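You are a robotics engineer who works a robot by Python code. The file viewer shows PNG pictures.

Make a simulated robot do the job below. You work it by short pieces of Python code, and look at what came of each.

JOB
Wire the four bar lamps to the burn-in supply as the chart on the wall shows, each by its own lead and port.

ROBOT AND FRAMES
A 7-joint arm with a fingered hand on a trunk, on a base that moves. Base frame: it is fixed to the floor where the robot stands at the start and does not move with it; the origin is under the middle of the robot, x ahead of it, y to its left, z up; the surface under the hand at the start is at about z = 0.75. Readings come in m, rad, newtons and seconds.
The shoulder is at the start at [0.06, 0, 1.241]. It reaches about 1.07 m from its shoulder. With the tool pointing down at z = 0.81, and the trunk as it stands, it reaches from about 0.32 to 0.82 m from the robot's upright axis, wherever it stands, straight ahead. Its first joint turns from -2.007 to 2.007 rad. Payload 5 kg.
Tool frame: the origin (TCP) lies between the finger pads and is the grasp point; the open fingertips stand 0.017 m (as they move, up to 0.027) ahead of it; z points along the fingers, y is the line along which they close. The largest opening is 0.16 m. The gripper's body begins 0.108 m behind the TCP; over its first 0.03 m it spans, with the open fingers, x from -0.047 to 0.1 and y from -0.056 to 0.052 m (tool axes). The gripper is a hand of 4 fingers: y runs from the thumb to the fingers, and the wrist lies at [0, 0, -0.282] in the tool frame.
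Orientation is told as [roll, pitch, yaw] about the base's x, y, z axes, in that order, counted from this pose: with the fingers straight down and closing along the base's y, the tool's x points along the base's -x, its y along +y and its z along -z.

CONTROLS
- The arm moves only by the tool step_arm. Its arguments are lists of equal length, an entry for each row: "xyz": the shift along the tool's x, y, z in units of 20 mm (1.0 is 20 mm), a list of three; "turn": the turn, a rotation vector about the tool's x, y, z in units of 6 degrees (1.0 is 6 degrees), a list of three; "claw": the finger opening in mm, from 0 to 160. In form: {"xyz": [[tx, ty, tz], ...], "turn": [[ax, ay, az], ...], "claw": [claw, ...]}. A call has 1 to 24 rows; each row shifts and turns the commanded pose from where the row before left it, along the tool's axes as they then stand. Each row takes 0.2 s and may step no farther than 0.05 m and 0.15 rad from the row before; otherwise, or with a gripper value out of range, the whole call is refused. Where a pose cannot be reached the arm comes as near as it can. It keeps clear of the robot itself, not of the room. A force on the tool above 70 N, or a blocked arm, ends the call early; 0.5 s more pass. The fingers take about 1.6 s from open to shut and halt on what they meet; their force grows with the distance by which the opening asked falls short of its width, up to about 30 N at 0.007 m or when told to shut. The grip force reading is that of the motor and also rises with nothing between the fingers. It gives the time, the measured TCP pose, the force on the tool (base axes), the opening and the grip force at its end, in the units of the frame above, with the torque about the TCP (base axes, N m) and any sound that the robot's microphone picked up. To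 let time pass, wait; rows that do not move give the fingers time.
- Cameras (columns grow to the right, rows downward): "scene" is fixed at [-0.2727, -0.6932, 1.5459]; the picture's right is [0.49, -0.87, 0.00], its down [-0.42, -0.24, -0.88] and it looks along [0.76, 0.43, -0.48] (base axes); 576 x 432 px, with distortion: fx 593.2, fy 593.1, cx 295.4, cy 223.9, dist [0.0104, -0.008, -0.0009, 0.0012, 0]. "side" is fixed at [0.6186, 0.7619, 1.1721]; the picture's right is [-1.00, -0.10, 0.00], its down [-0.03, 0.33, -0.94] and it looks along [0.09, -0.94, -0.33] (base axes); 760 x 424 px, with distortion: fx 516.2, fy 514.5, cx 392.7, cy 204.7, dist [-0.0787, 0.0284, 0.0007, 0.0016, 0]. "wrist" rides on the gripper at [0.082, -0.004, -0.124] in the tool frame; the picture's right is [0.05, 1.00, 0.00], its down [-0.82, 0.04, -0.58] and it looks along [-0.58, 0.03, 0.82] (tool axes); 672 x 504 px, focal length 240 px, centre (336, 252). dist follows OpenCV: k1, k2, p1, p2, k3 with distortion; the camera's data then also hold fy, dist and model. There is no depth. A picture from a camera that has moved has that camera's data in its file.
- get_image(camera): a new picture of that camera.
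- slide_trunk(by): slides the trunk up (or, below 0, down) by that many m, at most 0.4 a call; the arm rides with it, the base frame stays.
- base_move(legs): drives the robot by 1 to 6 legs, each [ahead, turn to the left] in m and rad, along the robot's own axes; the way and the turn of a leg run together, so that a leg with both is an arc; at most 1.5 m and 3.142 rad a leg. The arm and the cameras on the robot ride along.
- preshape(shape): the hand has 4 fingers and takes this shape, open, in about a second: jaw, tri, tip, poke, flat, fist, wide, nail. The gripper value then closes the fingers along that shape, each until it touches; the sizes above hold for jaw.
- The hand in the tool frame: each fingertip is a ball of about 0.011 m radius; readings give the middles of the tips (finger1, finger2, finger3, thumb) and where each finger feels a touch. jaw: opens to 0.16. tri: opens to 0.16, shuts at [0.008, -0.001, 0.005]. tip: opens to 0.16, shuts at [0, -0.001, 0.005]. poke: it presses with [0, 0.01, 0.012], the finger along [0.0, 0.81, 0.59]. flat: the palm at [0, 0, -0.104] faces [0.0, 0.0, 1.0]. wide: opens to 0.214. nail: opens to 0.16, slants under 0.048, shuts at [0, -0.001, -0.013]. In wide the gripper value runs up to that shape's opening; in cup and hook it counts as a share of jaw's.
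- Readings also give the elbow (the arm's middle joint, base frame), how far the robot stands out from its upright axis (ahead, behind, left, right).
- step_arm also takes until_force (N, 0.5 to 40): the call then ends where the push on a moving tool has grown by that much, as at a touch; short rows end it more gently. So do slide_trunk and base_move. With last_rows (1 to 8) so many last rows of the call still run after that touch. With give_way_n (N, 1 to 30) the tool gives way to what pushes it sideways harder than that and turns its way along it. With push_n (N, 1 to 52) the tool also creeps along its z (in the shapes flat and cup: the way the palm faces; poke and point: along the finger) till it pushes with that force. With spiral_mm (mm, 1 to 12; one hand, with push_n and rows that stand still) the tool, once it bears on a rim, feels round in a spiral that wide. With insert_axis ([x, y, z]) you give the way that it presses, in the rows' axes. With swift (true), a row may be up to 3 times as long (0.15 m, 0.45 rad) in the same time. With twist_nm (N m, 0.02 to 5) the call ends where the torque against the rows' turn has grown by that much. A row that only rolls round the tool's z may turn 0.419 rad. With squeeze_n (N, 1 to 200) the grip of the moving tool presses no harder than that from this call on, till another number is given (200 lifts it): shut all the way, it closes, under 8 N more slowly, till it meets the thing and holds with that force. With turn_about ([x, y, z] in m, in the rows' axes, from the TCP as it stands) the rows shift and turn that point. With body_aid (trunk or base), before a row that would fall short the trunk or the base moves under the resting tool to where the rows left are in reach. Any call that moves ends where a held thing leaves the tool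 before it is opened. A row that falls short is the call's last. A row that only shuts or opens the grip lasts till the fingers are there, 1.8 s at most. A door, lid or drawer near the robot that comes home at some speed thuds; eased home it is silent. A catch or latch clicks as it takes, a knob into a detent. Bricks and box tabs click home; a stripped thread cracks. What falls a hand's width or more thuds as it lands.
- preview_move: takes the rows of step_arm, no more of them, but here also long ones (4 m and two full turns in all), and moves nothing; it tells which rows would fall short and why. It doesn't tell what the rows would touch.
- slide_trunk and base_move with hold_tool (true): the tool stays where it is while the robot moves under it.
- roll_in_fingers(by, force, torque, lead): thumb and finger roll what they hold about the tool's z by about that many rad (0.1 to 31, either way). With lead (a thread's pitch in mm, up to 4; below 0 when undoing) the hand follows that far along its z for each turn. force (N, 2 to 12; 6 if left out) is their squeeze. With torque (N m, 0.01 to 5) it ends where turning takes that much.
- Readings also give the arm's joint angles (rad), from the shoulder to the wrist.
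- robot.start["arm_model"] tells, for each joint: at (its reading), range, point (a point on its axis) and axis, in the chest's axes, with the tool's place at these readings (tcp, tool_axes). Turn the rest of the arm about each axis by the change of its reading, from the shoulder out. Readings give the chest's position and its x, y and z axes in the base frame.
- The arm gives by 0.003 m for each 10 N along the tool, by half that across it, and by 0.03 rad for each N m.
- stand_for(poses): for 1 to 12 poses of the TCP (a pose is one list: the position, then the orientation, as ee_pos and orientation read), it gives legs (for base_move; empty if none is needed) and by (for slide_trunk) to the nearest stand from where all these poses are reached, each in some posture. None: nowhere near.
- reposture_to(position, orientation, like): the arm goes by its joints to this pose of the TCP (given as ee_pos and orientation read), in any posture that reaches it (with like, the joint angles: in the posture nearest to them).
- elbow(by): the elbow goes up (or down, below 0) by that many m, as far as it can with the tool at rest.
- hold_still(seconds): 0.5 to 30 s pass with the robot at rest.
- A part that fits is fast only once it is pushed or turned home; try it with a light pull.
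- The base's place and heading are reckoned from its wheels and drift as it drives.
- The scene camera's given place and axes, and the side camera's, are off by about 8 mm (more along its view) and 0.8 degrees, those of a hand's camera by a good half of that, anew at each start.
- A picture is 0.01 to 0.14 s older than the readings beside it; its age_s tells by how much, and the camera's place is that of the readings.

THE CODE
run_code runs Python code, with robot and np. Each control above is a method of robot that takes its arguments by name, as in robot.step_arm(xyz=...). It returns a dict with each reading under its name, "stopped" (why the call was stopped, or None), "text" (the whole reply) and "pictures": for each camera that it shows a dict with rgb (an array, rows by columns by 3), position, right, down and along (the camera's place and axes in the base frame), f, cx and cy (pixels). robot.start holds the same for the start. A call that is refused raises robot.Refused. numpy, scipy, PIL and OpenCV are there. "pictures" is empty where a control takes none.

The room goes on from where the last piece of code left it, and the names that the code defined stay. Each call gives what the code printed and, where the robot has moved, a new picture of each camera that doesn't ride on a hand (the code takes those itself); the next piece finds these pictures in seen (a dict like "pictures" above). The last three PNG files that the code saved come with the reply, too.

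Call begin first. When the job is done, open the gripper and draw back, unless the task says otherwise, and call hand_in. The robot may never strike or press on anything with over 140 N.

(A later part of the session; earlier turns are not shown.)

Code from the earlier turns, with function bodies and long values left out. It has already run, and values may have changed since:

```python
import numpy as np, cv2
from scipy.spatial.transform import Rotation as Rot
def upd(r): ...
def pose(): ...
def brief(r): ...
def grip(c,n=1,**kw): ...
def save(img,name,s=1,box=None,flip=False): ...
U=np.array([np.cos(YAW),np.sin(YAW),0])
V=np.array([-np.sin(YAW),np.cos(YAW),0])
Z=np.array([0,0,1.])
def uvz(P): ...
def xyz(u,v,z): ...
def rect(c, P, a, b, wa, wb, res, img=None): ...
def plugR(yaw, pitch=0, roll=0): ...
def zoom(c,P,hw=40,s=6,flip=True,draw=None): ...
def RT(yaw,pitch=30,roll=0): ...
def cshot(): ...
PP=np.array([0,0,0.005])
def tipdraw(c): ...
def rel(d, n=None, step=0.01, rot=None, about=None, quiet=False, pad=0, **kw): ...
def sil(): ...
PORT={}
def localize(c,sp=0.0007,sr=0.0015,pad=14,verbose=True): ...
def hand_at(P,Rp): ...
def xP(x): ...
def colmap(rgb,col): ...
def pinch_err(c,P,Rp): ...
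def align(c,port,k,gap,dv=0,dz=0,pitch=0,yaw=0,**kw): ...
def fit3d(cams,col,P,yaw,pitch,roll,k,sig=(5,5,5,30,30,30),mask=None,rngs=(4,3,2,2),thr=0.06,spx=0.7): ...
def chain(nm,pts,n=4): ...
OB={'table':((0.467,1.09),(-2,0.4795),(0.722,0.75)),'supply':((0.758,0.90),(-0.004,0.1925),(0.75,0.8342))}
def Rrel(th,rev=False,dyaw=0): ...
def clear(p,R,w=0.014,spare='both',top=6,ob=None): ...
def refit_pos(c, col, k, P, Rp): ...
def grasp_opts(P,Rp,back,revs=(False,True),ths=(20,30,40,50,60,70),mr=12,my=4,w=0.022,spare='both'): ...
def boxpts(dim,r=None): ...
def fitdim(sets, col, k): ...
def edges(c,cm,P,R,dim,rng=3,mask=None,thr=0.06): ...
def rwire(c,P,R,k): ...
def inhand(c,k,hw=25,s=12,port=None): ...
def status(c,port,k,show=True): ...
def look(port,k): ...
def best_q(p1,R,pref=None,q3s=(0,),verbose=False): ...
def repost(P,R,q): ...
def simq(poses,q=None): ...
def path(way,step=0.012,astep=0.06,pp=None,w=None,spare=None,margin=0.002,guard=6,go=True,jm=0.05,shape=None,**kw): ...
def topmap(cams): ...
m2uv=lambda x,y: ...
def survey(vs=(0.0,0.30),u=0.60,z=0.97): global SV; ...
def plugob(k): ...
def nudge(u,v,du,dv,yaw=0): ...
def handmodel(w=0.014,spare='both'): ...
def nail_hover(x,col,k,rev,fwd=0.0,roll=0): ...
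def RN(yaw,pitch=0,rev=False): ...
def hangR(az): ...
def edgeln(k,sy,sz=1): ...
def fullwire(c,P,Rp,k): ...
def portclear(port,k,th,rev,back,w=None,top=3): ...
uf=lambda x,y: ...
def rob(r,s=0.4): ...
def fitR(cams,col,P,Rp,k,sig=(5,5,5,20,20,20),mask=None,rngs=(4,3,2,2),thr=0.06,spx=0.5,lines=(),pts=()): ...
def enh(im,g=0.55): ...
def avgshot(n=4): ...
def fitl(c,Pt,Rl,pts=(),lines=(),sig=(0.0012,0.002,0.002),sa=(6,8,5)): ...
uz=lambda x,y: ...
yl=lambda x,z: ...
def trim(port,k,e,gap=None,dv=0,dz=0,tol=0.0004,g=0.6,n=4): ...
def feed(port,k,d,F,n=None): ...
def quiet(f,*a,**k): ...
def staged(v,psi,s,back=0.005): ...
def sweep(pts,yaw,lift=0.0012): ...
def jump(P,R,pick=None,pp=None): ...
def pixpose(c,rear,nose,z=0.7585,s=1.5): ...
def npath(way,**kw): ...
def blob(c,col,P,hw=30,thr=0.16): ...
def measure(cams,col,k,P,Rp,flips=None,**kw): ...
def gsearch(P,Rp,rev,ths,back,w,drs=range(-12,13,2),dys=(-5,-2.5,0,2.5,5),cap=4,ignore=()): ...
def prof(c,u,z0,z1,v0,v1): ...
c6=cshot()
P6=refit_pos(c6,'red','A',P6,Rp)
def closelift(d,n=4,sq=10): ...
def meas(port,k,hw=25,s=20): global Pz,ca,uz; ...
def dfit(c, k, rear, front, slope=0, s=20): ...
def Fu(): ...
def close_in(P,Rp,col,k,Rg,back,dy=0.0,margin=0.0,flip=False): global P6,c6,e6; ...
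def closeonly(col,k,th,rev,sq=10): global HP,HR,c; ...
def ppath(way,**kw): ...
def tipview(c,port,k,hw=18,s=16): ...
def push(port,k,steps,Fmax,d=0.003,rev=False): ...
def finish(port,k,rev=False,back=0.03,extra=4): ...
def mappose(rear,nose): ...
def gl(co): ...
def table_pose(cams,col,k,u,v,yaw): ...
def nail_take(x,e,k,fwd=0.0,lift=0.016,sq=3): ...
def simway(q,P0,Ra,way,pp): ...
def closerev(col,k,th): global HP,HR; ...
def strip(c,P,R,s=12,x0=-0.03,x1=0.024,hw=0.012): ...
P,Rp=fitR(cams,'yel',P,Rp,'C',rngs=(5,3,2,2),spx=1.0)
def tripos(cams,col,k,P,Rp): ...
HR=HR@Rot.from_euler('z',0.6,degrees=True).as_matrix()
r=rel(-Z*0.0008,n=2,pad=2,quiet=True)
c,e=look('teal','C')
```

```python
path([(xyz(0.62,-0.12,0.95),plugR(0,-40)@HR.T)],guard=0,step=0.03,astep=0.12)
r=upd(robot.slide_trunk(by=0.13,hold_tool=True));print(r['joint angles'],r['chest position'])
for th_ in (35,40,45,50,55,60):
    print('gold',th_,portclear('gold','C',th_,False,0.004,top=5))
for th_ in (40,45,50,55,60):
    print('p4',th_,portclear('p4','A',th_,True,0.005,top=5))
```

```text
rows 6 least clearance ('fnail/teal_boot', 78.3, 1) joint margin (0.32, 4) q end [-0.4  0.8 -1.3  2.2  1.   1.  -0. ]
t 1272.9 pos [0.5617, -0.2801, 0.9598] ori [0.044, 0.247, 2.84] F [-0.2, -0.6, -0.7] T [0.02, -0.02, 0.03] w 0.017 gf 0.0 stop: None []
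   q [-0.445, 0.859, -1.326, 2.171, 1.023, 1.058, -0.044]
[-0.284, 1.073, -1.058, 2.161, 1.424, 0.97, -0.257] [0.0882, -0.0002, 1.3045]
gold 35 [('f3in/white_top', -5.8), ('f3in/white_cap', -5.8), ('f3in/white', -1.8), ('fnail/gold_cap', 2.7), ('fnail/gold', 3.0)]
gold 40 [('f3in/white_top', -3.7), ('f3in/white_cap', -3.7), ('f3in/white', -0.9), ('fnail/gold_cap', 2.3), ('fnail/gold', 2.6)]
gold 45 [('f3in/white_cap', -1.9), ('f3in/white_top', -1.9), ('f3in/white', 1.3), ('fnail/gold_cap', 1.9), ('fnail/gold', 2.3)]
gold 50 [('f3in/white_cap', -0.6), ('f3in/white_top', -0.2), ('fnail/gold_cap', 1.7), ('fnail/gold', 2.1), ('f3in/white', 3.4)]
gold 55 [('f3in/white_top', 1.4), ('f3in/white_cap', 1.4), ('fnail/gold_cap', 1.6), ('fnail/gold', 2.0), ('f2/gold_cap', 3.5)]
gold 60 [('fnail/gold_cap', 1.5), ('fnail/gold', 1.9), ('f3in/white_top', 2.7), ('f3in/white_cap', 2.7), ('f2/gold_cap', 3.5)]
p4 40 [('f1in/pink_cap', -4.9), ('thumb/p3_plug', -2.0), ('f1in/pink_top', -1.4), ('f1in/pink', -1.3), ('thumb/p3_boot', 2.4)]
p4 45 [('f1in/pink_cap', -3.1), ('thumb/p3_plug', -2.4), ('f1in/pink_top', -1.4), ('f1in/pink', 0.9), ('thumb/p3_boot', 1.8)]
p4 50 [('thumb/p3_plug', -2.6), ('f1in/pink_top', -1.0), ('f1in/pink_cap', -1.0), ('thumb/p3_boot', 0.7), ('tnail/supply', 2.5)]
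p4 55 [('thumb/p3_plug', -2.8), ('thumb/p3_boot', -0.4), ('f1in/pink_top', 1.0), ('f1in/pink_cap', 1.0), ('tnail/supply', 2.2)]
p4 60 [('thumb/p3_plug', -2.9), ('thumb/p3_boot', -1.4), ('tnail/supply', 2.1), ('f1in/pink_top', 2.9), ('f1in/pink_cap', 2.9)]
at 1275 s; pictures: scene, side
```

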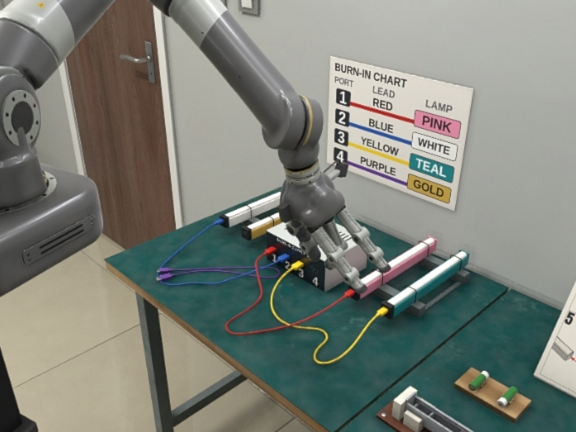

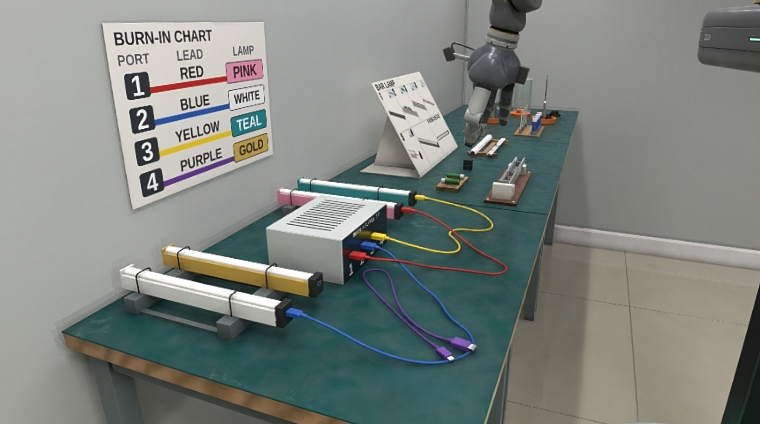

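```python
Ps=xyz(0.55,0.31,0.88);Rs=RT(150,0)
qs=best_q(Ps-Rs@PP,Rs,q3s=(-0.4,0,0.4),verbose=True)
th=55;Rph=plugR(155,-65);HRn=Rrel(th,False).T
wayP=[(xyz(0.61,0.315,0.755),RN(155)),(xyz(0.56,0.33,0.78),RN(155)),(xyz(0.42,0.35,0.772),RN(165,-10)),(xyz(0.41,0.35,0.72),RN(165,-40)),(xyz(0.43,0.35,0.68),Rph@HRn.T),
      (xyz(0.40,0.36,0.76),plugR(150,-55)@HRn.T),(xyz(0.44,0.39,0.84),plugR(120,-45)@HRn.T),(xyz(0.53,0.39,0.87),plugR(70,-35)@HRn.T),(xyz(0.62,0.33,0.87),plugR(25,-30)@HRn.T),(xyz(0.68,0.274,0.85),plugR(0,-25)@HRn.T),(xyz(0.73,0.274,0.80),plugR(0,0)@HRn.T)]
for q in qs:
    if q[4]+q[6]<1.9 and q[4]+q[6]>-2: print(q.round(2));simway(q,Ps,Rs,wayP,PP)
```

```text
[-0.66  0.92 -0.4   1.93 -2.21 -0.52 -0.98]
    [-0.66  0.92 -0.4   1.93  0.67  0.52  1.89]
    [-0.31  0.87  0.    1.93 -0.1   0.39  2.58]
    [ 0.03  0.92  0.4   1.93  2.48 -0.52  0.33]
at 1275 s; pictures: none, as the robot has not moved
```

```python
for q in qs:
    print(q.round(2));simway(q,Ps,Rs,wayP,PP)
```

```text
[-0.66  0.92 -0.4   1.93 -2.21 -0.52 -0.98]
   [-0.52  1.26 -0.32  1.59 -2.21 -0.5  -1.08] (0.66, 5)
   [-0.59  1.16 -0.3   1.75 -2.19 -0.42 -1.1 ] (0.66, 5)
   [-0.77  1.09 -0.08  2.06 -2.23  0.13 -1.29] (0.5, 4)
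   [-1.27  1.41 -0.18  1.9  -1.75  0.58 -1.46] (0.5, 4)
   [-0.74  1.34 -0.07  1.84 -2.15  0.14 -1.19] (0.66, 4)
   [-0.65  1.12 -0.03  2.01 -2.11 -0.04 -1.15] (0.56, 4)
   [-0.61  0.94 -0.13  2.02 -1.92 -0.35 -0.74] (0.54, 4)
   [-0.36  0.89 -0.01  2.06 -1.02 -0.26 -0.99] (0.5, 4)
   [-0.56  0.94 -0.27  2.05 -0.3  -0.32 -0.82] (0.48, 4)
   [-0.65  1.08 -0.42  1.95  0.03 -0.28 -0.67] (0.52, 4)
   [-0.98  1.57 -0.66  1.81  0.69 -0.66 -0.54] (0.62, 4)
[-0.66  0.92 -0.4   1.93  0.67  0.52  1.89]
   [-0.51  1.26 -0.32  1.59  0.67  0.5   1.81] (0.67, 4)
   [-0.58  1.16 -0.29  1.75  0.72  0.42  1.84] (0.82, 4)
   [-0.77  1.1  -0.09  2.06  0.95 -0.13  1.95] (0.5, 4)
   [-1.35  1.43 -0.25  1.9   1.72 -0.49  1.96] (0.5, 4)
   [-0.76  1.34 -0.09  1.84  0.99 -0.12  2.1 ] (0.65, 1)
   [-0.65  1.12 -0.03  2.01  0.93  0.03  2.05] (0.56, 4)
   [-0.59  0.94 -0.11  2.02  1.03  0.34  2.25] (0.54, 4)
   [-0.39  0.89 -0.04  2.06  1.96  0.28  2.06] (0.5, 4)
   [-0.59  0.95 -0.31  2.05  2.6   0.34  2.25] (0.26, 5)
   [-0.68  1.09 -0.45  1.95  2.95  0.28  2.43] (-0.08, 5)
   [-1.04  1.61 -0.71  1.81  3.46  0.62  2.4 ] (-0.59, 5)
[-0.31  0.87  0.    1.93 -0.1   0.39  2.58]
   [-0.25  1.22  0.02  1.59 -0.15  0.38  2.48] (0.43, 7)
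   [-0.33  1.13  0.01  1.75 -0.11  0.31  2.56] (0.44, 7)
   [-0.87  1.11 -0.19  2.06  0.08 -0.07  2.85] (0.15, 7)
   [-1.76  1.62 -0.6   1.9   0.53  0.1   3.16] (-0.16, 7)
   [-0.84  1.35 -0.17  1.84  0.22 -0.07  2.9 ] (-0.12, 7)
   [-0.62  1.12 -0.    2.01  0.14  0.02  2.84] (0.11, 7)
   [-0.35  0.95  0.15  2.02  0.29  0.18  2.96] (0.05, 7)
   [-0.01  0.94  0.38  2.06  0.69 -0.13  3.33] (-0.33, 7)
   [ 0.14  1.01  0.49  2.05  1.   -0.55  3.85] (-0.84, 7)
   [ 0.16  1.1   0.47  1.95  1.14 -0.77  4.17] (-1.16, 7)
   [ 0.09  1.41  0.4   1.81  0.85 -1.38  4.71] (-1.71, 7)
[ 0.03  0.92  0.4   1.93  2.48 -0.52  0.33]
   [ 0.03  1.27  0.36  1.59  2.39 -0.53  0.19] (0.41, 5)
   [-0.06  1.17  0.32  1.75  2.36 -0.44  0.3 ] (0.48, 5)
   [-0.97  1.13 -0.28  2.06  2.23  0.12  0.67] (0.5, 4)
   [-1.7   1.58 -0.55  1.9   2.75 -0.09  0.99] (0.11, 5)
   [-0.91  1.36 -0.23  1.84  2.38  0.09  0.71] (0.15, 5)
   [-0.6   1.12  0.02  2.01  2.31 -0.03  0.69] (0.5, 5)
   [-0.18  0.98  0.34  2.02  2.55 -0.21  0.81] (0.32, 5)
   [-0.13  0.91  0.25  2.06  2.85  0.11  1.12] (0.02, 5)
   [-0.3   0.91  0.    2.05  3.3   0.3   1.4 ] (-0.44, 5)
   [-0.41  1.02 -0.16  1.95  3.63  0.35  1.52] (-0.77, 5)
   [-0.53  1.35 -0.21  1.81  3.49  0.99  1.53] (-0.72, 5)
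at 1275 s; pictures: none, as the robot has not moved
```

```python
grip(60,1,squeeze_n=200)
path([(xyz(0.55,0.25,0.98),RT(165,0))],guard=0,step=0.035,astep=0.12)
qh=simway(qs[0],Ps,Rs,[(xyz(0.55,0.28,0.98),Rs)],PP)
repost(xyz(0.55,0.28,0.98),Rs,qh)
path([(xyz(0.565,0.30,0.82),Rs)],guard=0,step=0.03)
c=localize(cshot());SV=[c]
save(np.hstack([zoom(c,xyz(0.545,0.31,0.754),80,6,flip=False)]),'a.png')
xC=table_pose([c],'pur','C',0.545,0.325,145);xA=table_pose([c],'pur','A',0.53,0.297,168)
save(zoom(c,xyz(0.545,0.31,0.754),80,6,flip=False,draw=rwire(c,*xP(xC),'C')+rwire(c,*xP(xA),'A')),'a.png')
```

```text
rows 11 least clearance ('', 99, 0) joint margin (0.32, 4) q end [-1.1  1.1 -1.1  2.1  1.   1.1  1. ]
t 1279.1 pos [0.5961, 0.0944, 0.985] ori [0.007, 0.002, 2.605] F [-0.6, 0.6, 0.0] T [-0.02, 0.03, -0.01] w 0.0592 gf 0.0 stop: None []
   q [-1.129, 1.063, -1.134, 2.093, 0.963, 1.138, 1.042]
   [-0.73  0.7  -0.55  2.04 -2.31 -0.67 -0.89] (0.52, 4)
t 1285.4 pos [0.6049, 0.1236, 0.9848] ori [0.003, 0.003, 2.341] F [0.7, -0.1, -0.4] T [0.01, 0.02, -0.01] w 0.0596 gf 0.1 stop: None []
q [-0.737, 0.705, -0.555, 2.04, -2.302, -0.675, -0.885]
rows 6 least clearance ('tnail/table', 55.5, 6) joint margin (0.54, 4) q end [-0.6  1.1 -0.3  1.8 -2.2 -0.4 -1.1]
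t 1287.3 pos [0.6245, 0.1366, 0.8264] ori [-0.002, -0.006, 2.348] F [0.5, -0.7, 0.8] T [0.05, 0.02, 0.01] w 0.0596 gf 0.1 stop: None []
   q [-0.565, 1.059, -0.337, 1.845, -2.159, -0.457, -1.094]
loc: none
pur C [544.7 325.6 753.7 143.5   0.    0. ]
pur A [528.2 298.2 754.2 166.7   0.    0. ]
at 1288 s; pictures: scene, side, a.png
```

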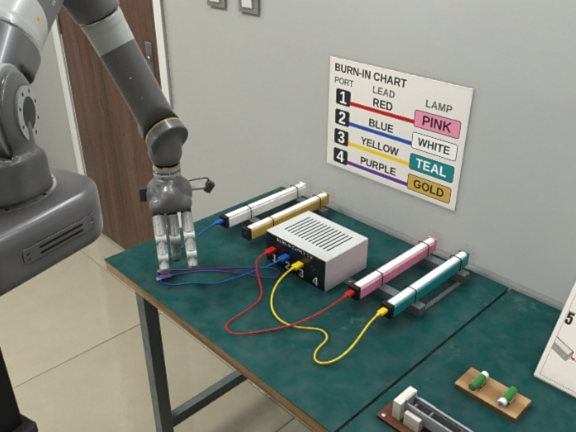

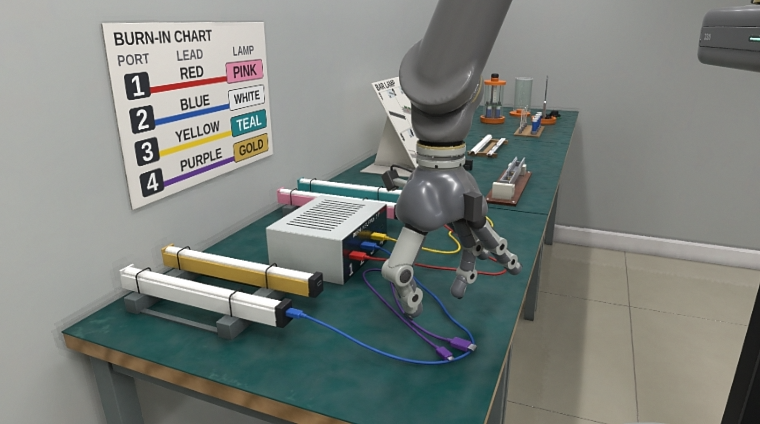

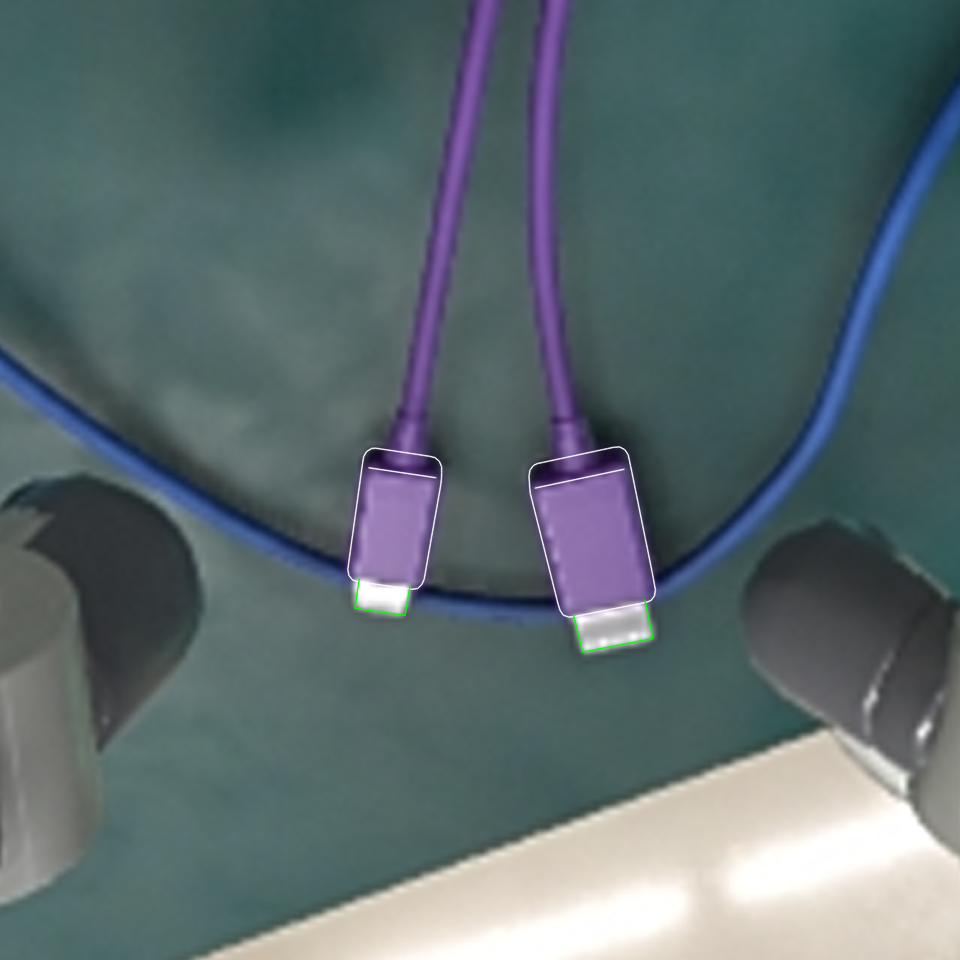

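```python
r=grip(14,1,squeeze_n=200);tips=np.array(r['fingertips']);print(tips)
Rd=RT(150,0)@Rot.from_euler('x',-18,degrees=True).as_matrix()
print('y axis z comp',Rd[2,1])
PT=tips[3]
Pc=xyz(xC[0]/1000,xC[1]/1000,0.7585)-plugR(xC[3])[:,0]*0.003
path([(Pc+Z*0.04,Rd),(Pc+Z*0.019,Rd)],pp=PT,guard=3,step=0.01)
c=cshot();x=table_pose([c],'pur','C',xC[0]/1000,xC[1]/1000,xC[3]);Pn,_=xP(x)
e=plugR(x[3]).T@(c['tcp']+c['R']@c['tips'][3]-Pn);print((e*1000).round(1))
save(zoom(c,Pn,80,6,flip=False,draw=rwire(c,*xP(x),'C')+tipdraw(c)),'a.png')
```

```text
[[ 0.03    0.1239 -0.014 ]
 [-0.0001  0.017   0.0066]
 [-0.0298  0.1225 -0.0112]
 [ 0.0004 -0.0189  0.0043]]
y axis z comp 0.30901699437494745
rows 9 least clearance ('tnail/table', 11.4, 9) joint margin (0.59, 5) q end [-0.8  1.3 -0.5  1.6 -2.3 -0.9 -0.5]
t 1292.0 pos [0.6022, 0.1513, 0.7856] ori [0.312, 0.003, 2.347] F [0.7, -0.1, -0.1] T [0.0, 0.01, -0.02] w 0.0145 gf 0.0 stop: None []
   q [-0.787, 1.311, -0.517, 1.555, -2.265, -0.888, -0.55]
pur C [545.6 324.6 753.7 141.7   0.    0. ]
[-2.9 -0.7 21.3]
at 1293 s; pictures: scene, side, a.png
```

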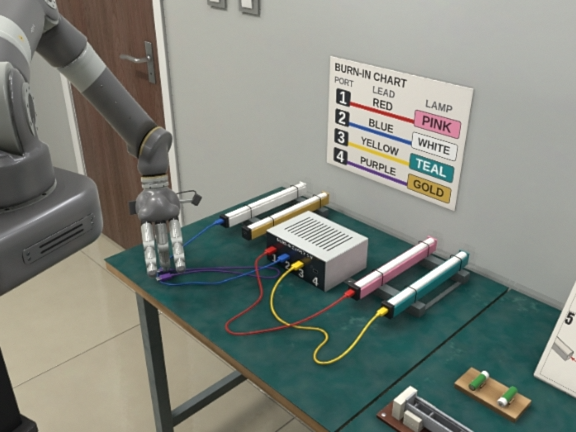

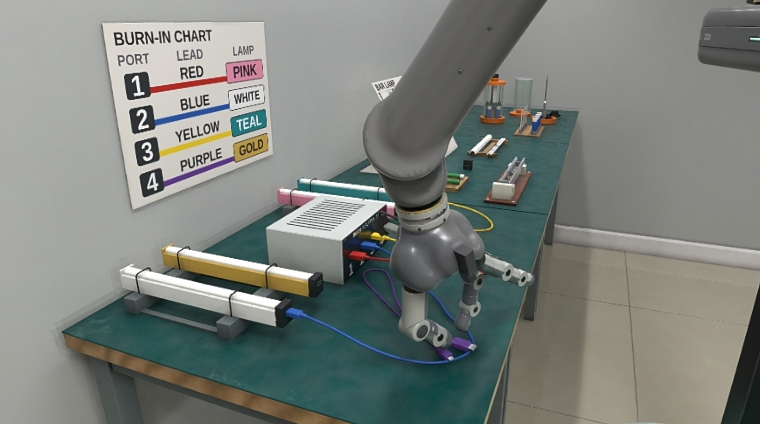

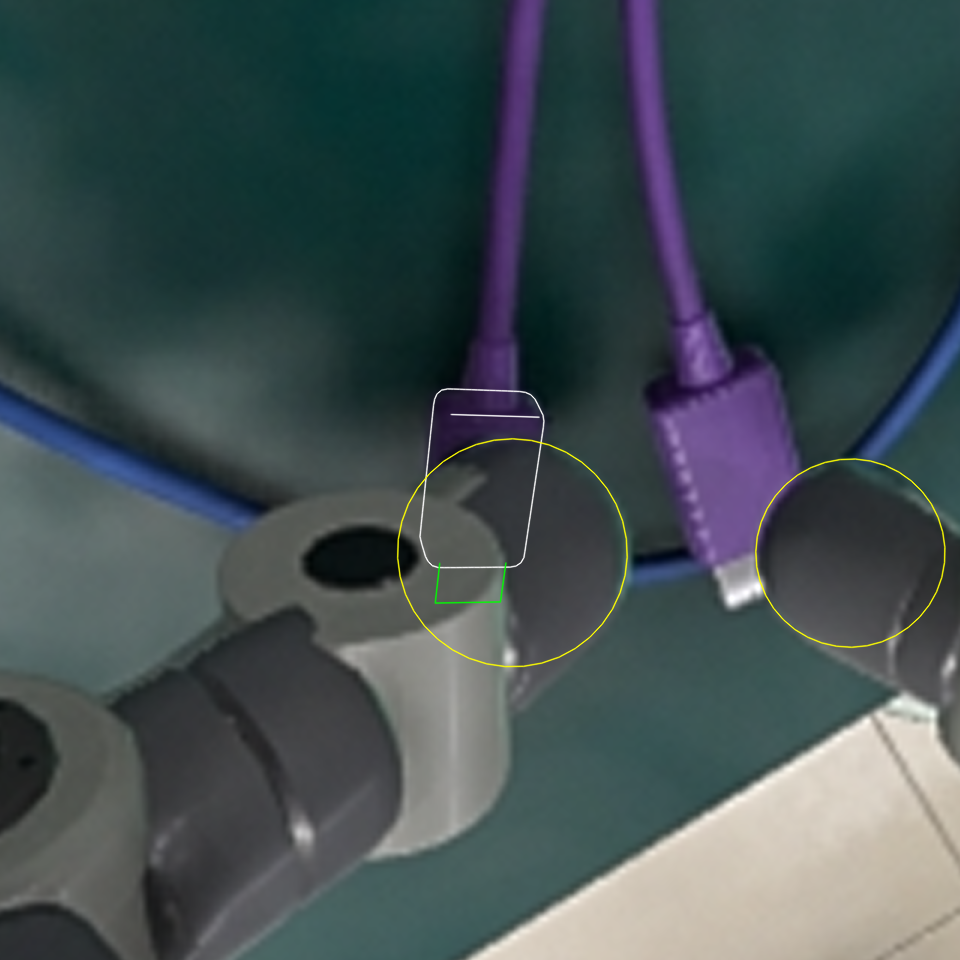

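```python
p,R=pose()
for nm,s in handmodel(0.0145,'open'):
    if nm in('tnail',): print(nm,(plugR(143).T@(p+R@s[:3]-Pn)*1000).round(1),s[3])
r=rel([0,0,-0.010],n=10,until_force=2,quiet=True);brief(r)
p,R=pose();d=xyz(0.025,-0.003,0)
n=5;r=upd(robot.step_arm(xyz=[list(R.T@d/n/0.02)]*n,turn=[[0,0,0]]*n,claw=[14]*n,push_n=2));brief(r)
r=rel([0,0,0.015],n=3,quiet=True)
c=cshot();save(zoom(c,Pn,80,6,flip=False,draw=rwire(c,*xP(x),'C')+tipdraw(c)),'a.png')
```

```text
tnail [2.5 0.8 6.6] 0.001
tnail [-10.4  -0.8   6.7] 0.001
t 1294.0 pos [0.6009, 0.1513, 0.7835] ori [0.31, 0.003, 2.347] F [0.6, 0.0, 2.3] T [0.01, -0.02, -0.03] w 0.0131 gf 0.1 stop: stopped in row 5: the force on the tool changed by as much as was asked; the commanded pose now lies on the row's line, as far along as the tool got ['touch: [-, -, -, [-0.0082, -0.022, 0.0189]]', "stopped in row 5: the force on the tool changed by as much as was asked; the commanded pose now lies on the row's line, as far along as the tool got"]
t 1295.5 pos [0.6245, 0.1421, 0.7813] ori [0.31, 0.003, 2.347] F [-0.5, 1.4, 0.5] T [-0.01, -0.01, 0.0] w 0.013 gf 0.1 stop: None []
at 1297 s; pictures: scene, side, a.png
```

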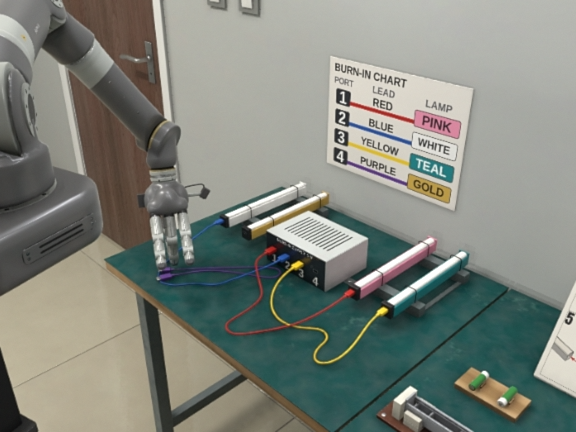

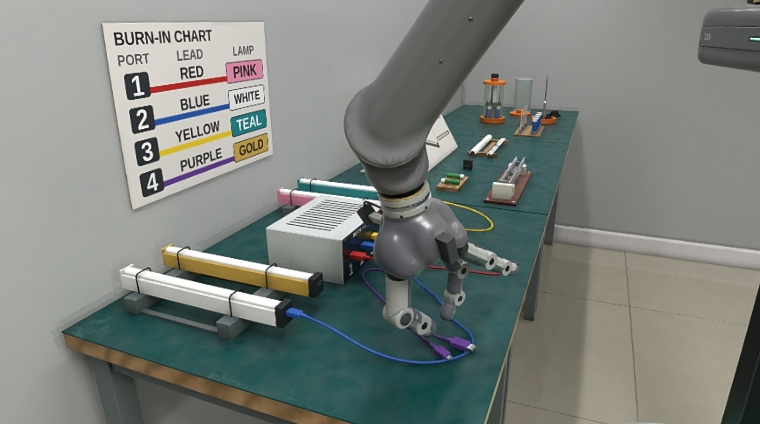

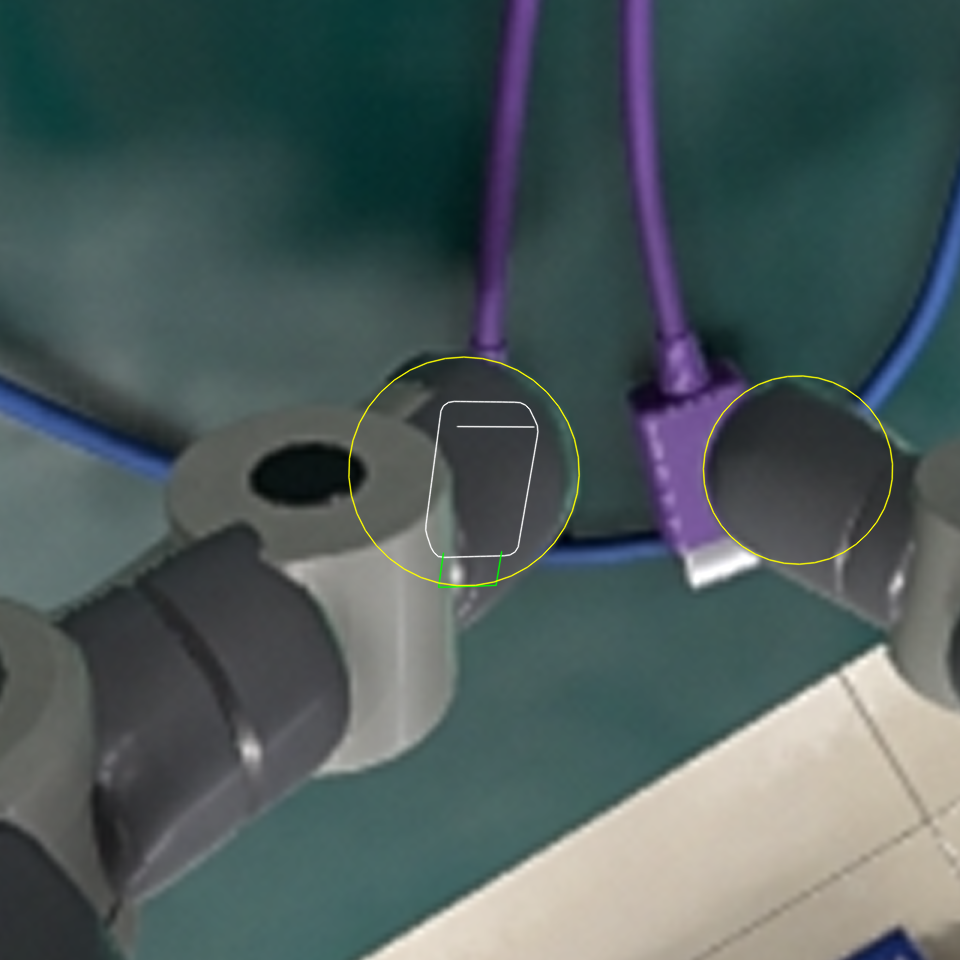

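```python
OB['blue_l1']=((0.69,0.73),(0.362,0.371),(0.782,0.797));OB['blue_l2']=((0.65,0.69),(0.365,0.375),(0.762,0.786))
Rd=RT(143,0)@Rot.from_euler('x',-14,degrees=True).as_matrix();PTN=np.array([0,-0.022,0.019])
path([(xyz(0.60,0.27,0.81),Rd)],pp=PTN,guard=3,step=0.015)
c=localize(cshot())
im=rect(c,xyz(0.62,0.28,0.752),-V,-U,0.24,0.24,0.00025).copy()
for k_ in range(0,961,80): cv2.line(im,(k_,0),(k_,10),(255,255,0),1);cv2.putText(im,'%.2f'%(0.40-k_*0.00025),(k_-14,24),0,0.4,(255,255,0),1);cv2.line(im,(0,k_),(10,k_),(255,255,0),1);cv2.putText(im,'%.2f'%(0.74-k_*0.00025),(12,k_+4),0,0.4,(255,255,0),1)
save(im,'a.png')
for pt in ((0.62,0.258),(0.65,0.285),(0.665,0.30),(0.675,0.315)):
    for yw in (143,165,185):
        R_=RT(yw,0)@Rot.from_euler('x',-14,degrees=True).as_matrix();print(pt,yw,[t for t in clear(xyz(*pt,0.751)-R_@PTN,R_,0.014,'open',6) if 'table' not in t[0]][:2])
```

```text
rows 5 least clearance ('tnail/table', 27.5, 1) joint margin (0.6, 5) q end [-0.7  1.2 -0.6  1.6 -2.2 -0.9 -0.6]
t 1300.3 pos [0.6397, 0.086, 0.836] ori [0.244, 0.002, 2.225] F [0.3, -0.1, -0.3] T [0.01, 0.0, 0.02] w 0.0143 gf 0.0 stop: None []
   q [-0.658, 1.201, -0.56, 1.628, -2.227, -0.885, -0.642]
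loc: none
(0.62, 0.258) 143 [('thumb/blue_l2', 50.7), ('thumb/blue_l1', 53.7)]
(0.62, 0.258) 165 [('thumb/blue_l2', 44.1)]
(0.62, 0.258) 185 [('thumb/blue_l2', 50.5), ('f1open/p2_boot', 53.8)]
(0.65, 0.285) 143 [('thumb/blue_l1', 19.4), ('thumb/blue_l2', 27.7)]
(0.65, 0.285) 165 [('thumb/blue_l1', 20.7), ('thumb/blue_l2', 20.9)]
(0.65, 0.285) 185 [('thumb/blue_l2', 20.1), ('f1open/p1_boot', 26.8)]
(0.665, 0.3) 143 [('thumb/blue_l1', 7.1), ('thumb/blue_l2', 18.7)]
(0.665, 0.3) 165 [('thumb/blue_l1', 4.5), ('thumb/blue_l2', 12.6)]
(0.665, 0.3) 185 [('thumb/blue_l2', 11.6), ('f1open/p1_boot', 15.3)]
(0.675, 0.315) 143 [('thumb/blue_l1', -2.5), ('thumb/white_boot', 7.0)]
(0.675, 0.315) 165 [('thumb/blue_l1', -6.9), ('thumb/blue_l2', 3.8)]
(0.675, 0.315) 185 [('thumb/blue_l2', 3.4), ('thumb/blue_l1', 4.4)]
at 1301 s; pictures: scene, side, a.png
```

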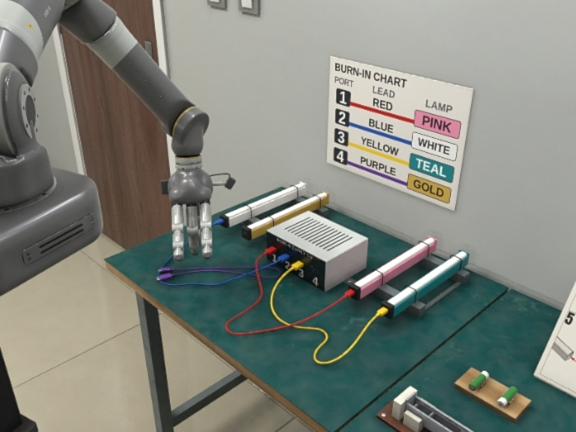

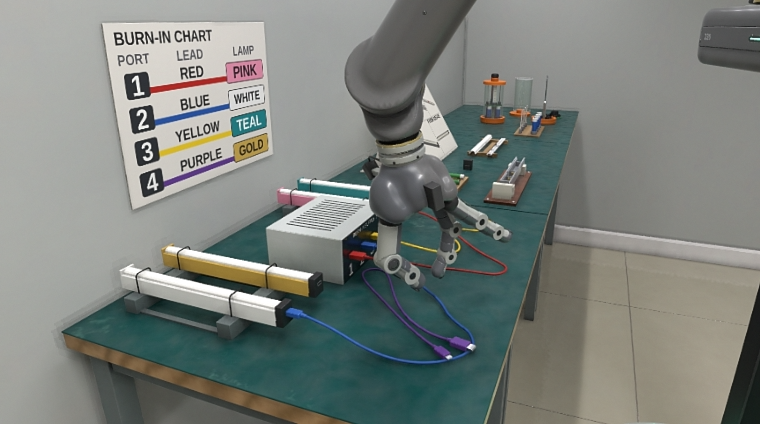

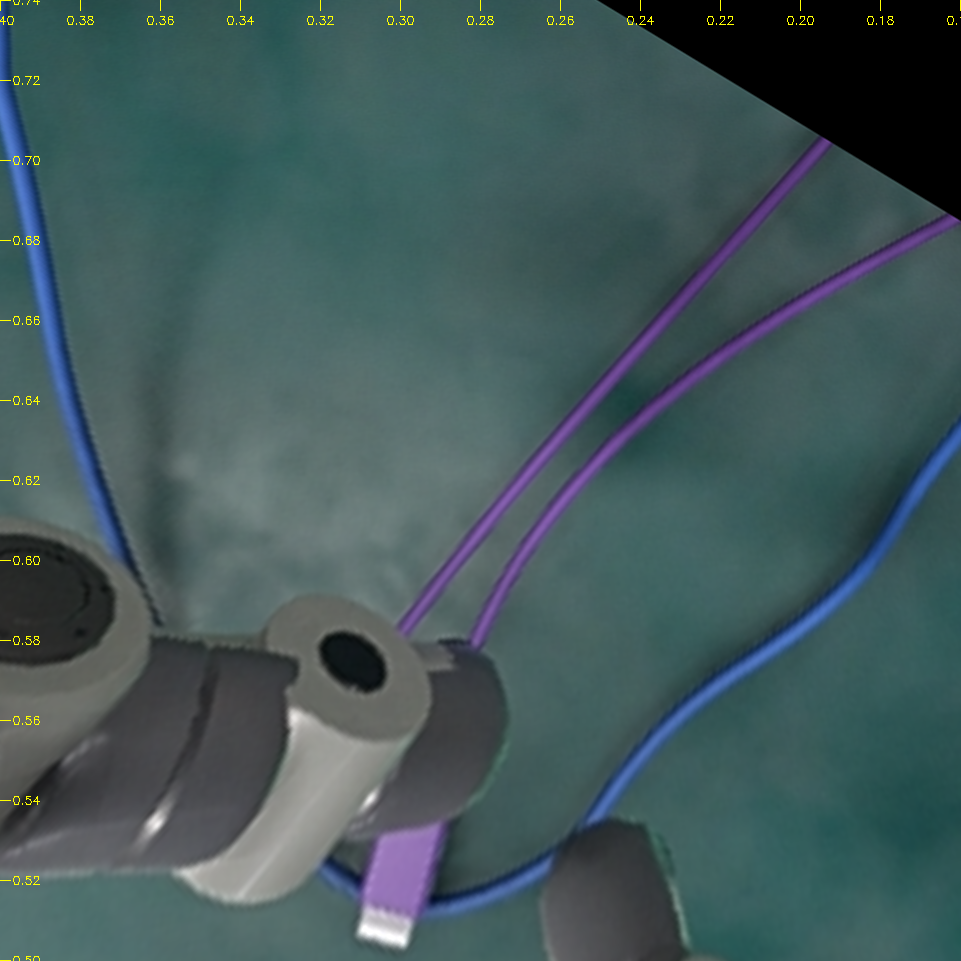

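```python
path([(xyz(0.652,0.2305,0.79),Rd),(xyz(0.652,0.2305,0.757),Rd)],pp=PTN,guard=3,step=0.012)
r=rel([0,0,-0.012],n=8,until_force=2,quiet=True);brief(r);p,R=pose();print(uvz(p+R@PTN))
rel([0,0,0.0008],quiet=True)
r=rel(xyz(0.020,0.072,0),step=0.006,until_force=4,quiet=True);brief(r)
r=rel(Z*0.06,n=4,quiet=True)
c=localize(cshot())
def local(c,name='a.png',u0=0.62,v0=0.28):
    im=rect(c,xyz(u0,v0,0.752),-V,-U,0.24,0.24,0.00025).copy()
    for k_ in range(0,961,80): cv2.line(im,(k_,0),(k_,10),(255,255,0),1);cv2.putText(im,'%.2f'%(v0+0.12-k_*0.00025),(k_-14,24),0,0.4,(255,255,0),1);cv2.line(im,(0,k_),(10,k_),(255,255,0),1);cv2.putText(im,'%.2f'%(u0+0.12-k_*0.00025),(12,k_+4),0,0.4,(255,255,0),1)
    save(im,name)
grip(100,1)
path([(xyz(0.60,0.29,0.88),RT(155,0))],guard=0,step=0.025)
c=localize(cshot());local(c)
```

```text
rows 9 least clearance ('tnail/table', 6.0, 9) joint margin (0.63, 5) q end [-0.5  1.4 -0.5  1.4 -2.2 -0.9 -0.7]
t 1305.2 pos [0.6762, 0.0369, 0.7799] ori [0.244, 0.002, 2.225] F [0.0, 0.0, 0.0] T [0.01, -0.02, 0.01] w 0.0143 gf 0.0 stop: None []
   q [-0.527, 1.358, -0.552, 1.442, -2.215, -0.895, -0.684]
t 1307.0 pos [0.6762, 0.0381, 0.7744] ori [0.242, 0.002, 2.225] F [-0.5, -0.3, 1.4] T [0.01, 0.02, 0.02] w 0.0136 gf 0.0 stop: stopped in row 6: the force on the tool changed by as much as was asked; the commanded pose now lies on the row's line, as far along as the tool got ['touch: [-, -, -, [-0.0021, -0.0215, 0.0191]]', "stopped in row 6: the force on the tool changed by as much as was asked; the commanded pose now lies on the row's line, as far along as the tool got"]
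[0.6512 0.2319 0.7507]
t 1310.8 pos [0.7099, 0.0906, 0.7754] ori [0.24, 0.002, 2.226] F [-0.6, 0.9, 5.9] T [0.08, -0.1, 0.04] w 0.0139 gf 0.1 stop: stopped in row 13: the force on the tool changed by as much as was asked; the commanded pose now lies on the row's line, as far along as the tool got ["stopped in row 13: the force on the tool changed by as much as was asked; the commanded pose now lies on the row's line, as far along as the tool got"]
loc: none
rows 6 least clearance ('thumb/blue_l1', 33.0, 1) joint margin (0.65, 5) q end [-0.6  1.  -0.5  1.8 -2.2 -0.6 -1.1]
t 1315.6 pos [0.6577, 0.1212, 0.8843] ori [0.001, -0.004, 2.437] F [-0.5, 0.2, -0.7] T [0.05, 0.0, -0.05] w 0.0971 gf 0.0 stop: None []
   q [-0.614, 0.988, -0.471, 1.815, -2.157, -0.637, -1.107]
loc: none
at 1316 s; pictures: scene, side, a.png
```

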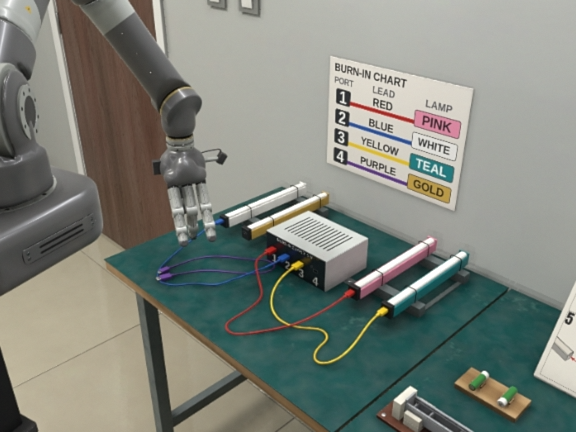

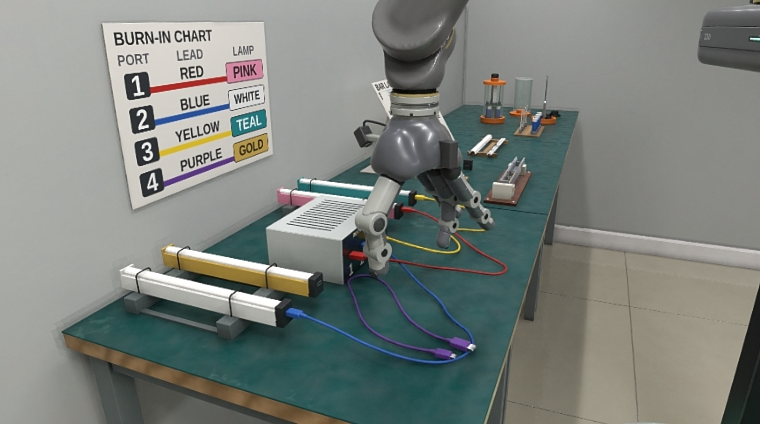

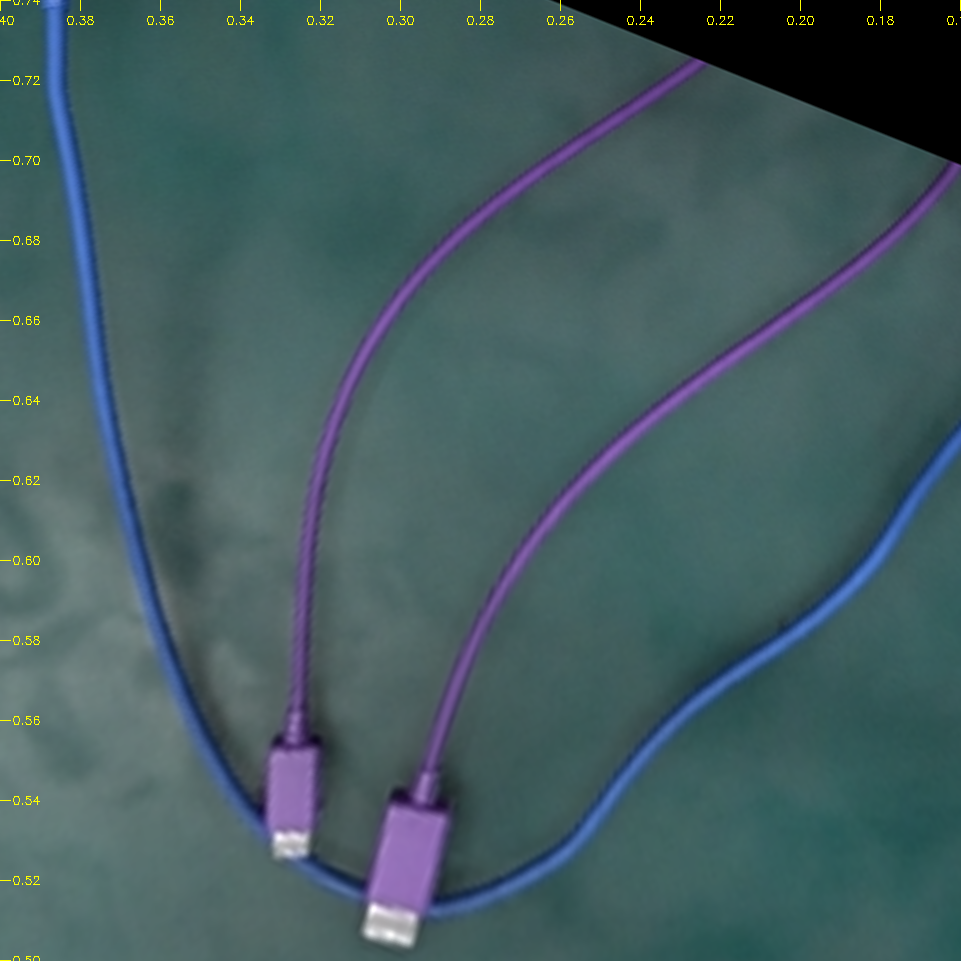

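```python
xC=table_pose([c],'pur','C',0.544,0.326,177);xA=table_pose([c],'pur','A',0.527,0.298,167)
r=grip(30,1);print(r['fingertips'])
Rd=RT(88,0)@Rot.from_euler('x',8,degrees=True).as_matrix();print('y z-comp',Rd[2,1],uvz(Rd[:,1]))
PFN=np.array([0,0.028,0.019])
path([(xyz(0.52,0.33,0.83),Rd),(xyz(0.495,0.335,0.775),Rd)],pp=PFN,guard=0,step=0.02,astep=0.1)
path([(xyz(0.495,0.335,0.759),Rd)],pp=PFN,guard=3,step=0.008)
r=rel([0,0,-0.014],n=10,until_force=2,quiet=True);brief(r);p,R=pose();print(uvz(p+R@PFN))
c=cshot();save(c['rgb'],'w.png',2)
```

```text
pur C [545.2 326.7 753.8 175.1   0.    0. ]
pur A [528.8 297.4 754.2 166.4   0.    0. ]
[[0.0304, 0.1223, -0.0127], [-0.0003, 0.0238, 0.0062], [-0.0298, 0.1225, -0.0112], [0.0003, -0.0271, 0.0045]]
y z-comp -0.13917310096006544 [-0.9897  0.0346 -0.1392]
rows 16 least clearance ('fnail/table', 26.2, 16) joint margin (0.59, 4) q end [-0.8  1.1 -0.3  1.9 -1.6 -0.2 -0.4]
t 1321.7 pos [0.5881, 0.1789, 0.799] ori [-0.14, 0.002, 1.264] F [0.7, -1.0, 0.2] T [-0.02, 0.01, -0.03] w 0.0297 gf 0.1 stop: None []
   q [-0.763, 1.103, -0.339, 1.957, -1.62, -0.22, -0.476]
rows 3 least clearance ('fnail/table', 10.1, 3) joint margin (0.62, 4) q end [-0.7  1.1 -0.3  1.9 -1.6 -0.2 -0.5]
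t 1322.8 pos [0.5907, 0.1838, 0.7806] ori [-0.138, 0.002, 1.264] F [0.2, 0.2, 0.4] T [-0.03, -0.03, -0.04] w 0.0297 gf 0.1 stop: None []
   q [-0.745, 1.145, -0.314, 1.918, -1.59, -0.202, -0.511]
t 1325.0 pos [0.5896, 0.1834, 0.7724] ori [-0.14, 0.002, 1.264] F [-0.3, -0.2, 1.7] T [0.0, -0.05, -0.02] w 0.0298 gf 0.0 stop: stopped in row 9: the force on the tool changed by as much as was asked; the commanded pose now lies on the row's line, as far along as the tool got ['touch: [-, -, -, [0.0048, -0.0314, 0.0193]]', "stopped in row 9: the force on the tool changed by as much as was asked; the commanded pose now lies on the row's line, as far along as the tool got"]
[0.4935 0.336  0.7497]
at 1326 s; pictures: scene, side, w.png
```

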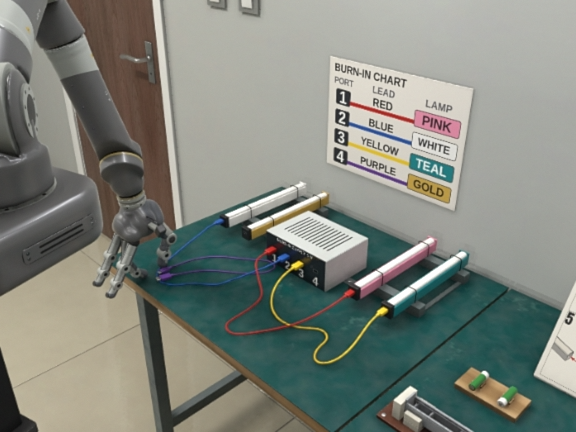

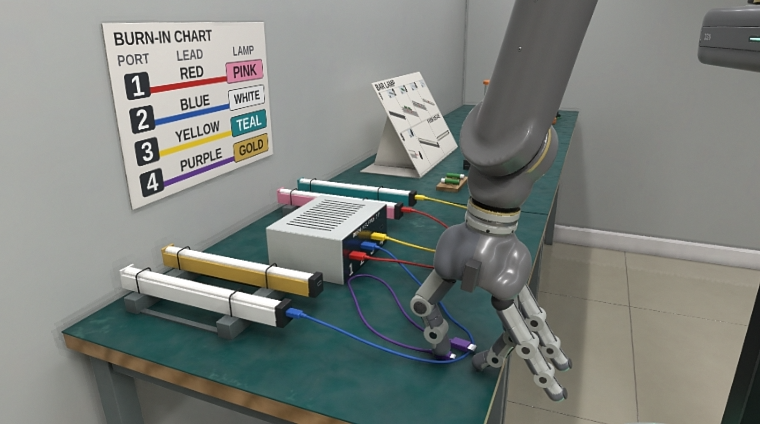

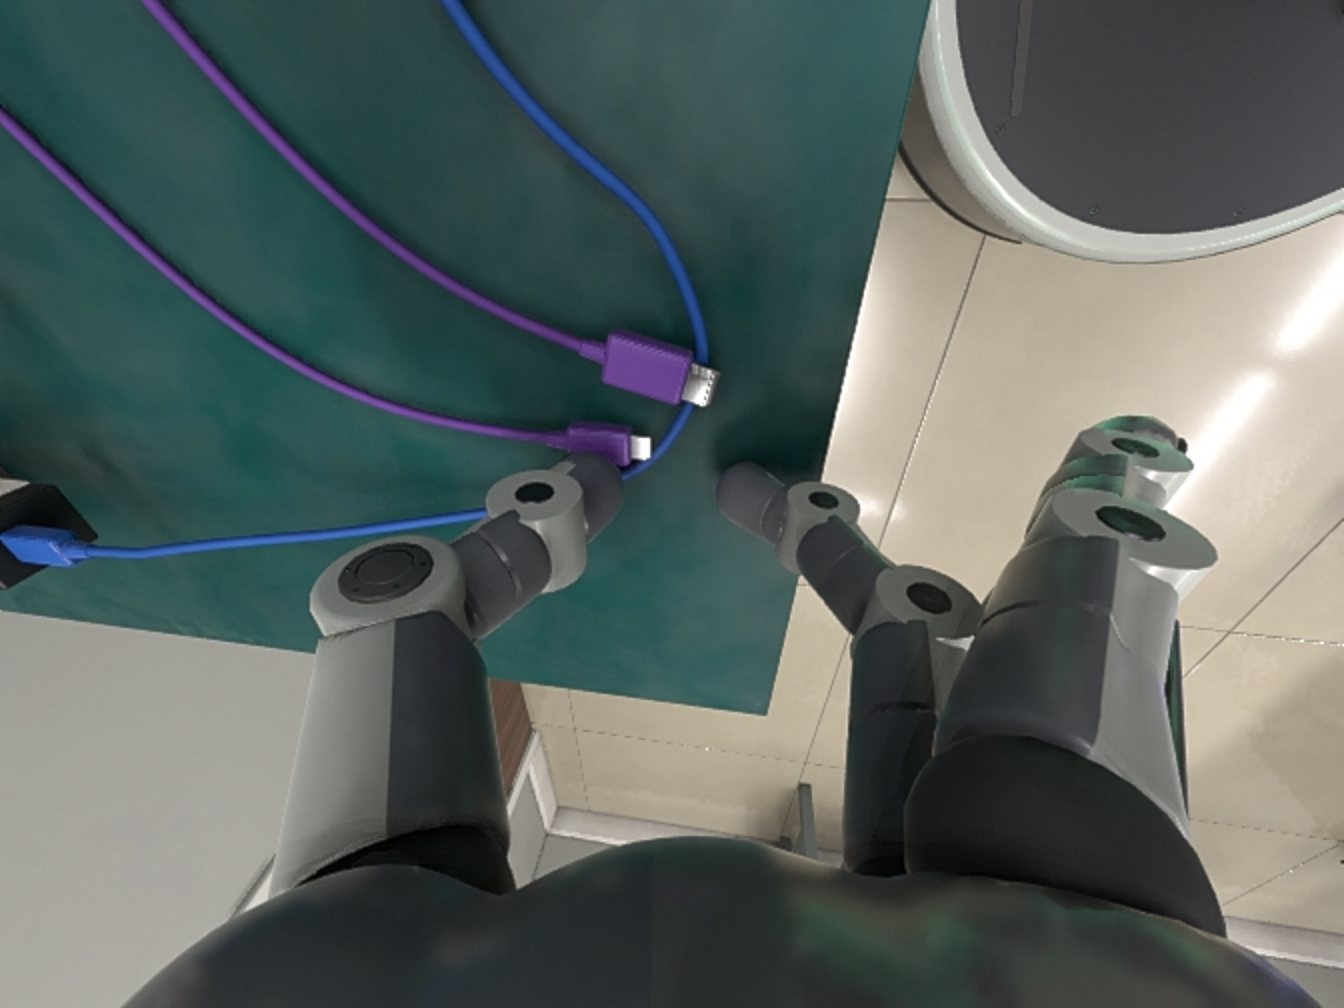

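```python
rel(Z*0.005,n=2,quiet=True)
rel(xyz(0.012,-0.0085,0),n=3,quiet=True,pad=1);p,R=pose();print(uvz(p+R@PFN))
r=rel(xyz(0.040,-0.001,0),step=0.005,until_force=3,quiet=True);brief(r);p,R=pose();print(uvz(p+R@PFN))
c=cshot();save(zoom(c,xyz(0.55,0.32,0.754),80,6,flip=False),'a.png')
```

```text
[0.5065 0.3271 0.7548]
t 1329.7 pos [0.6325, 0.16, 0.7768] ori [-0.138, 0.002, 1.264] F [-0.5, -0.4, 0.4] T [0.01, -0.01, 0.01] w 0.0304 gf 0.0 stop: stopped in row 9: the force on the tool changed by as much as was asked; the commanded pose now lies on the row's line, as far along as the tool got ['touch: [-, [-0.0003, 0.023, 0.0174], -, -]', "stopped in row 9: the force on the tool changed by as much as was asked; the commanded pose now lies on the row's line, as far along as the tool got"]
[0.5411 0.325  0.7541]
at 1330 s; pictures: scene, side, a.png
```

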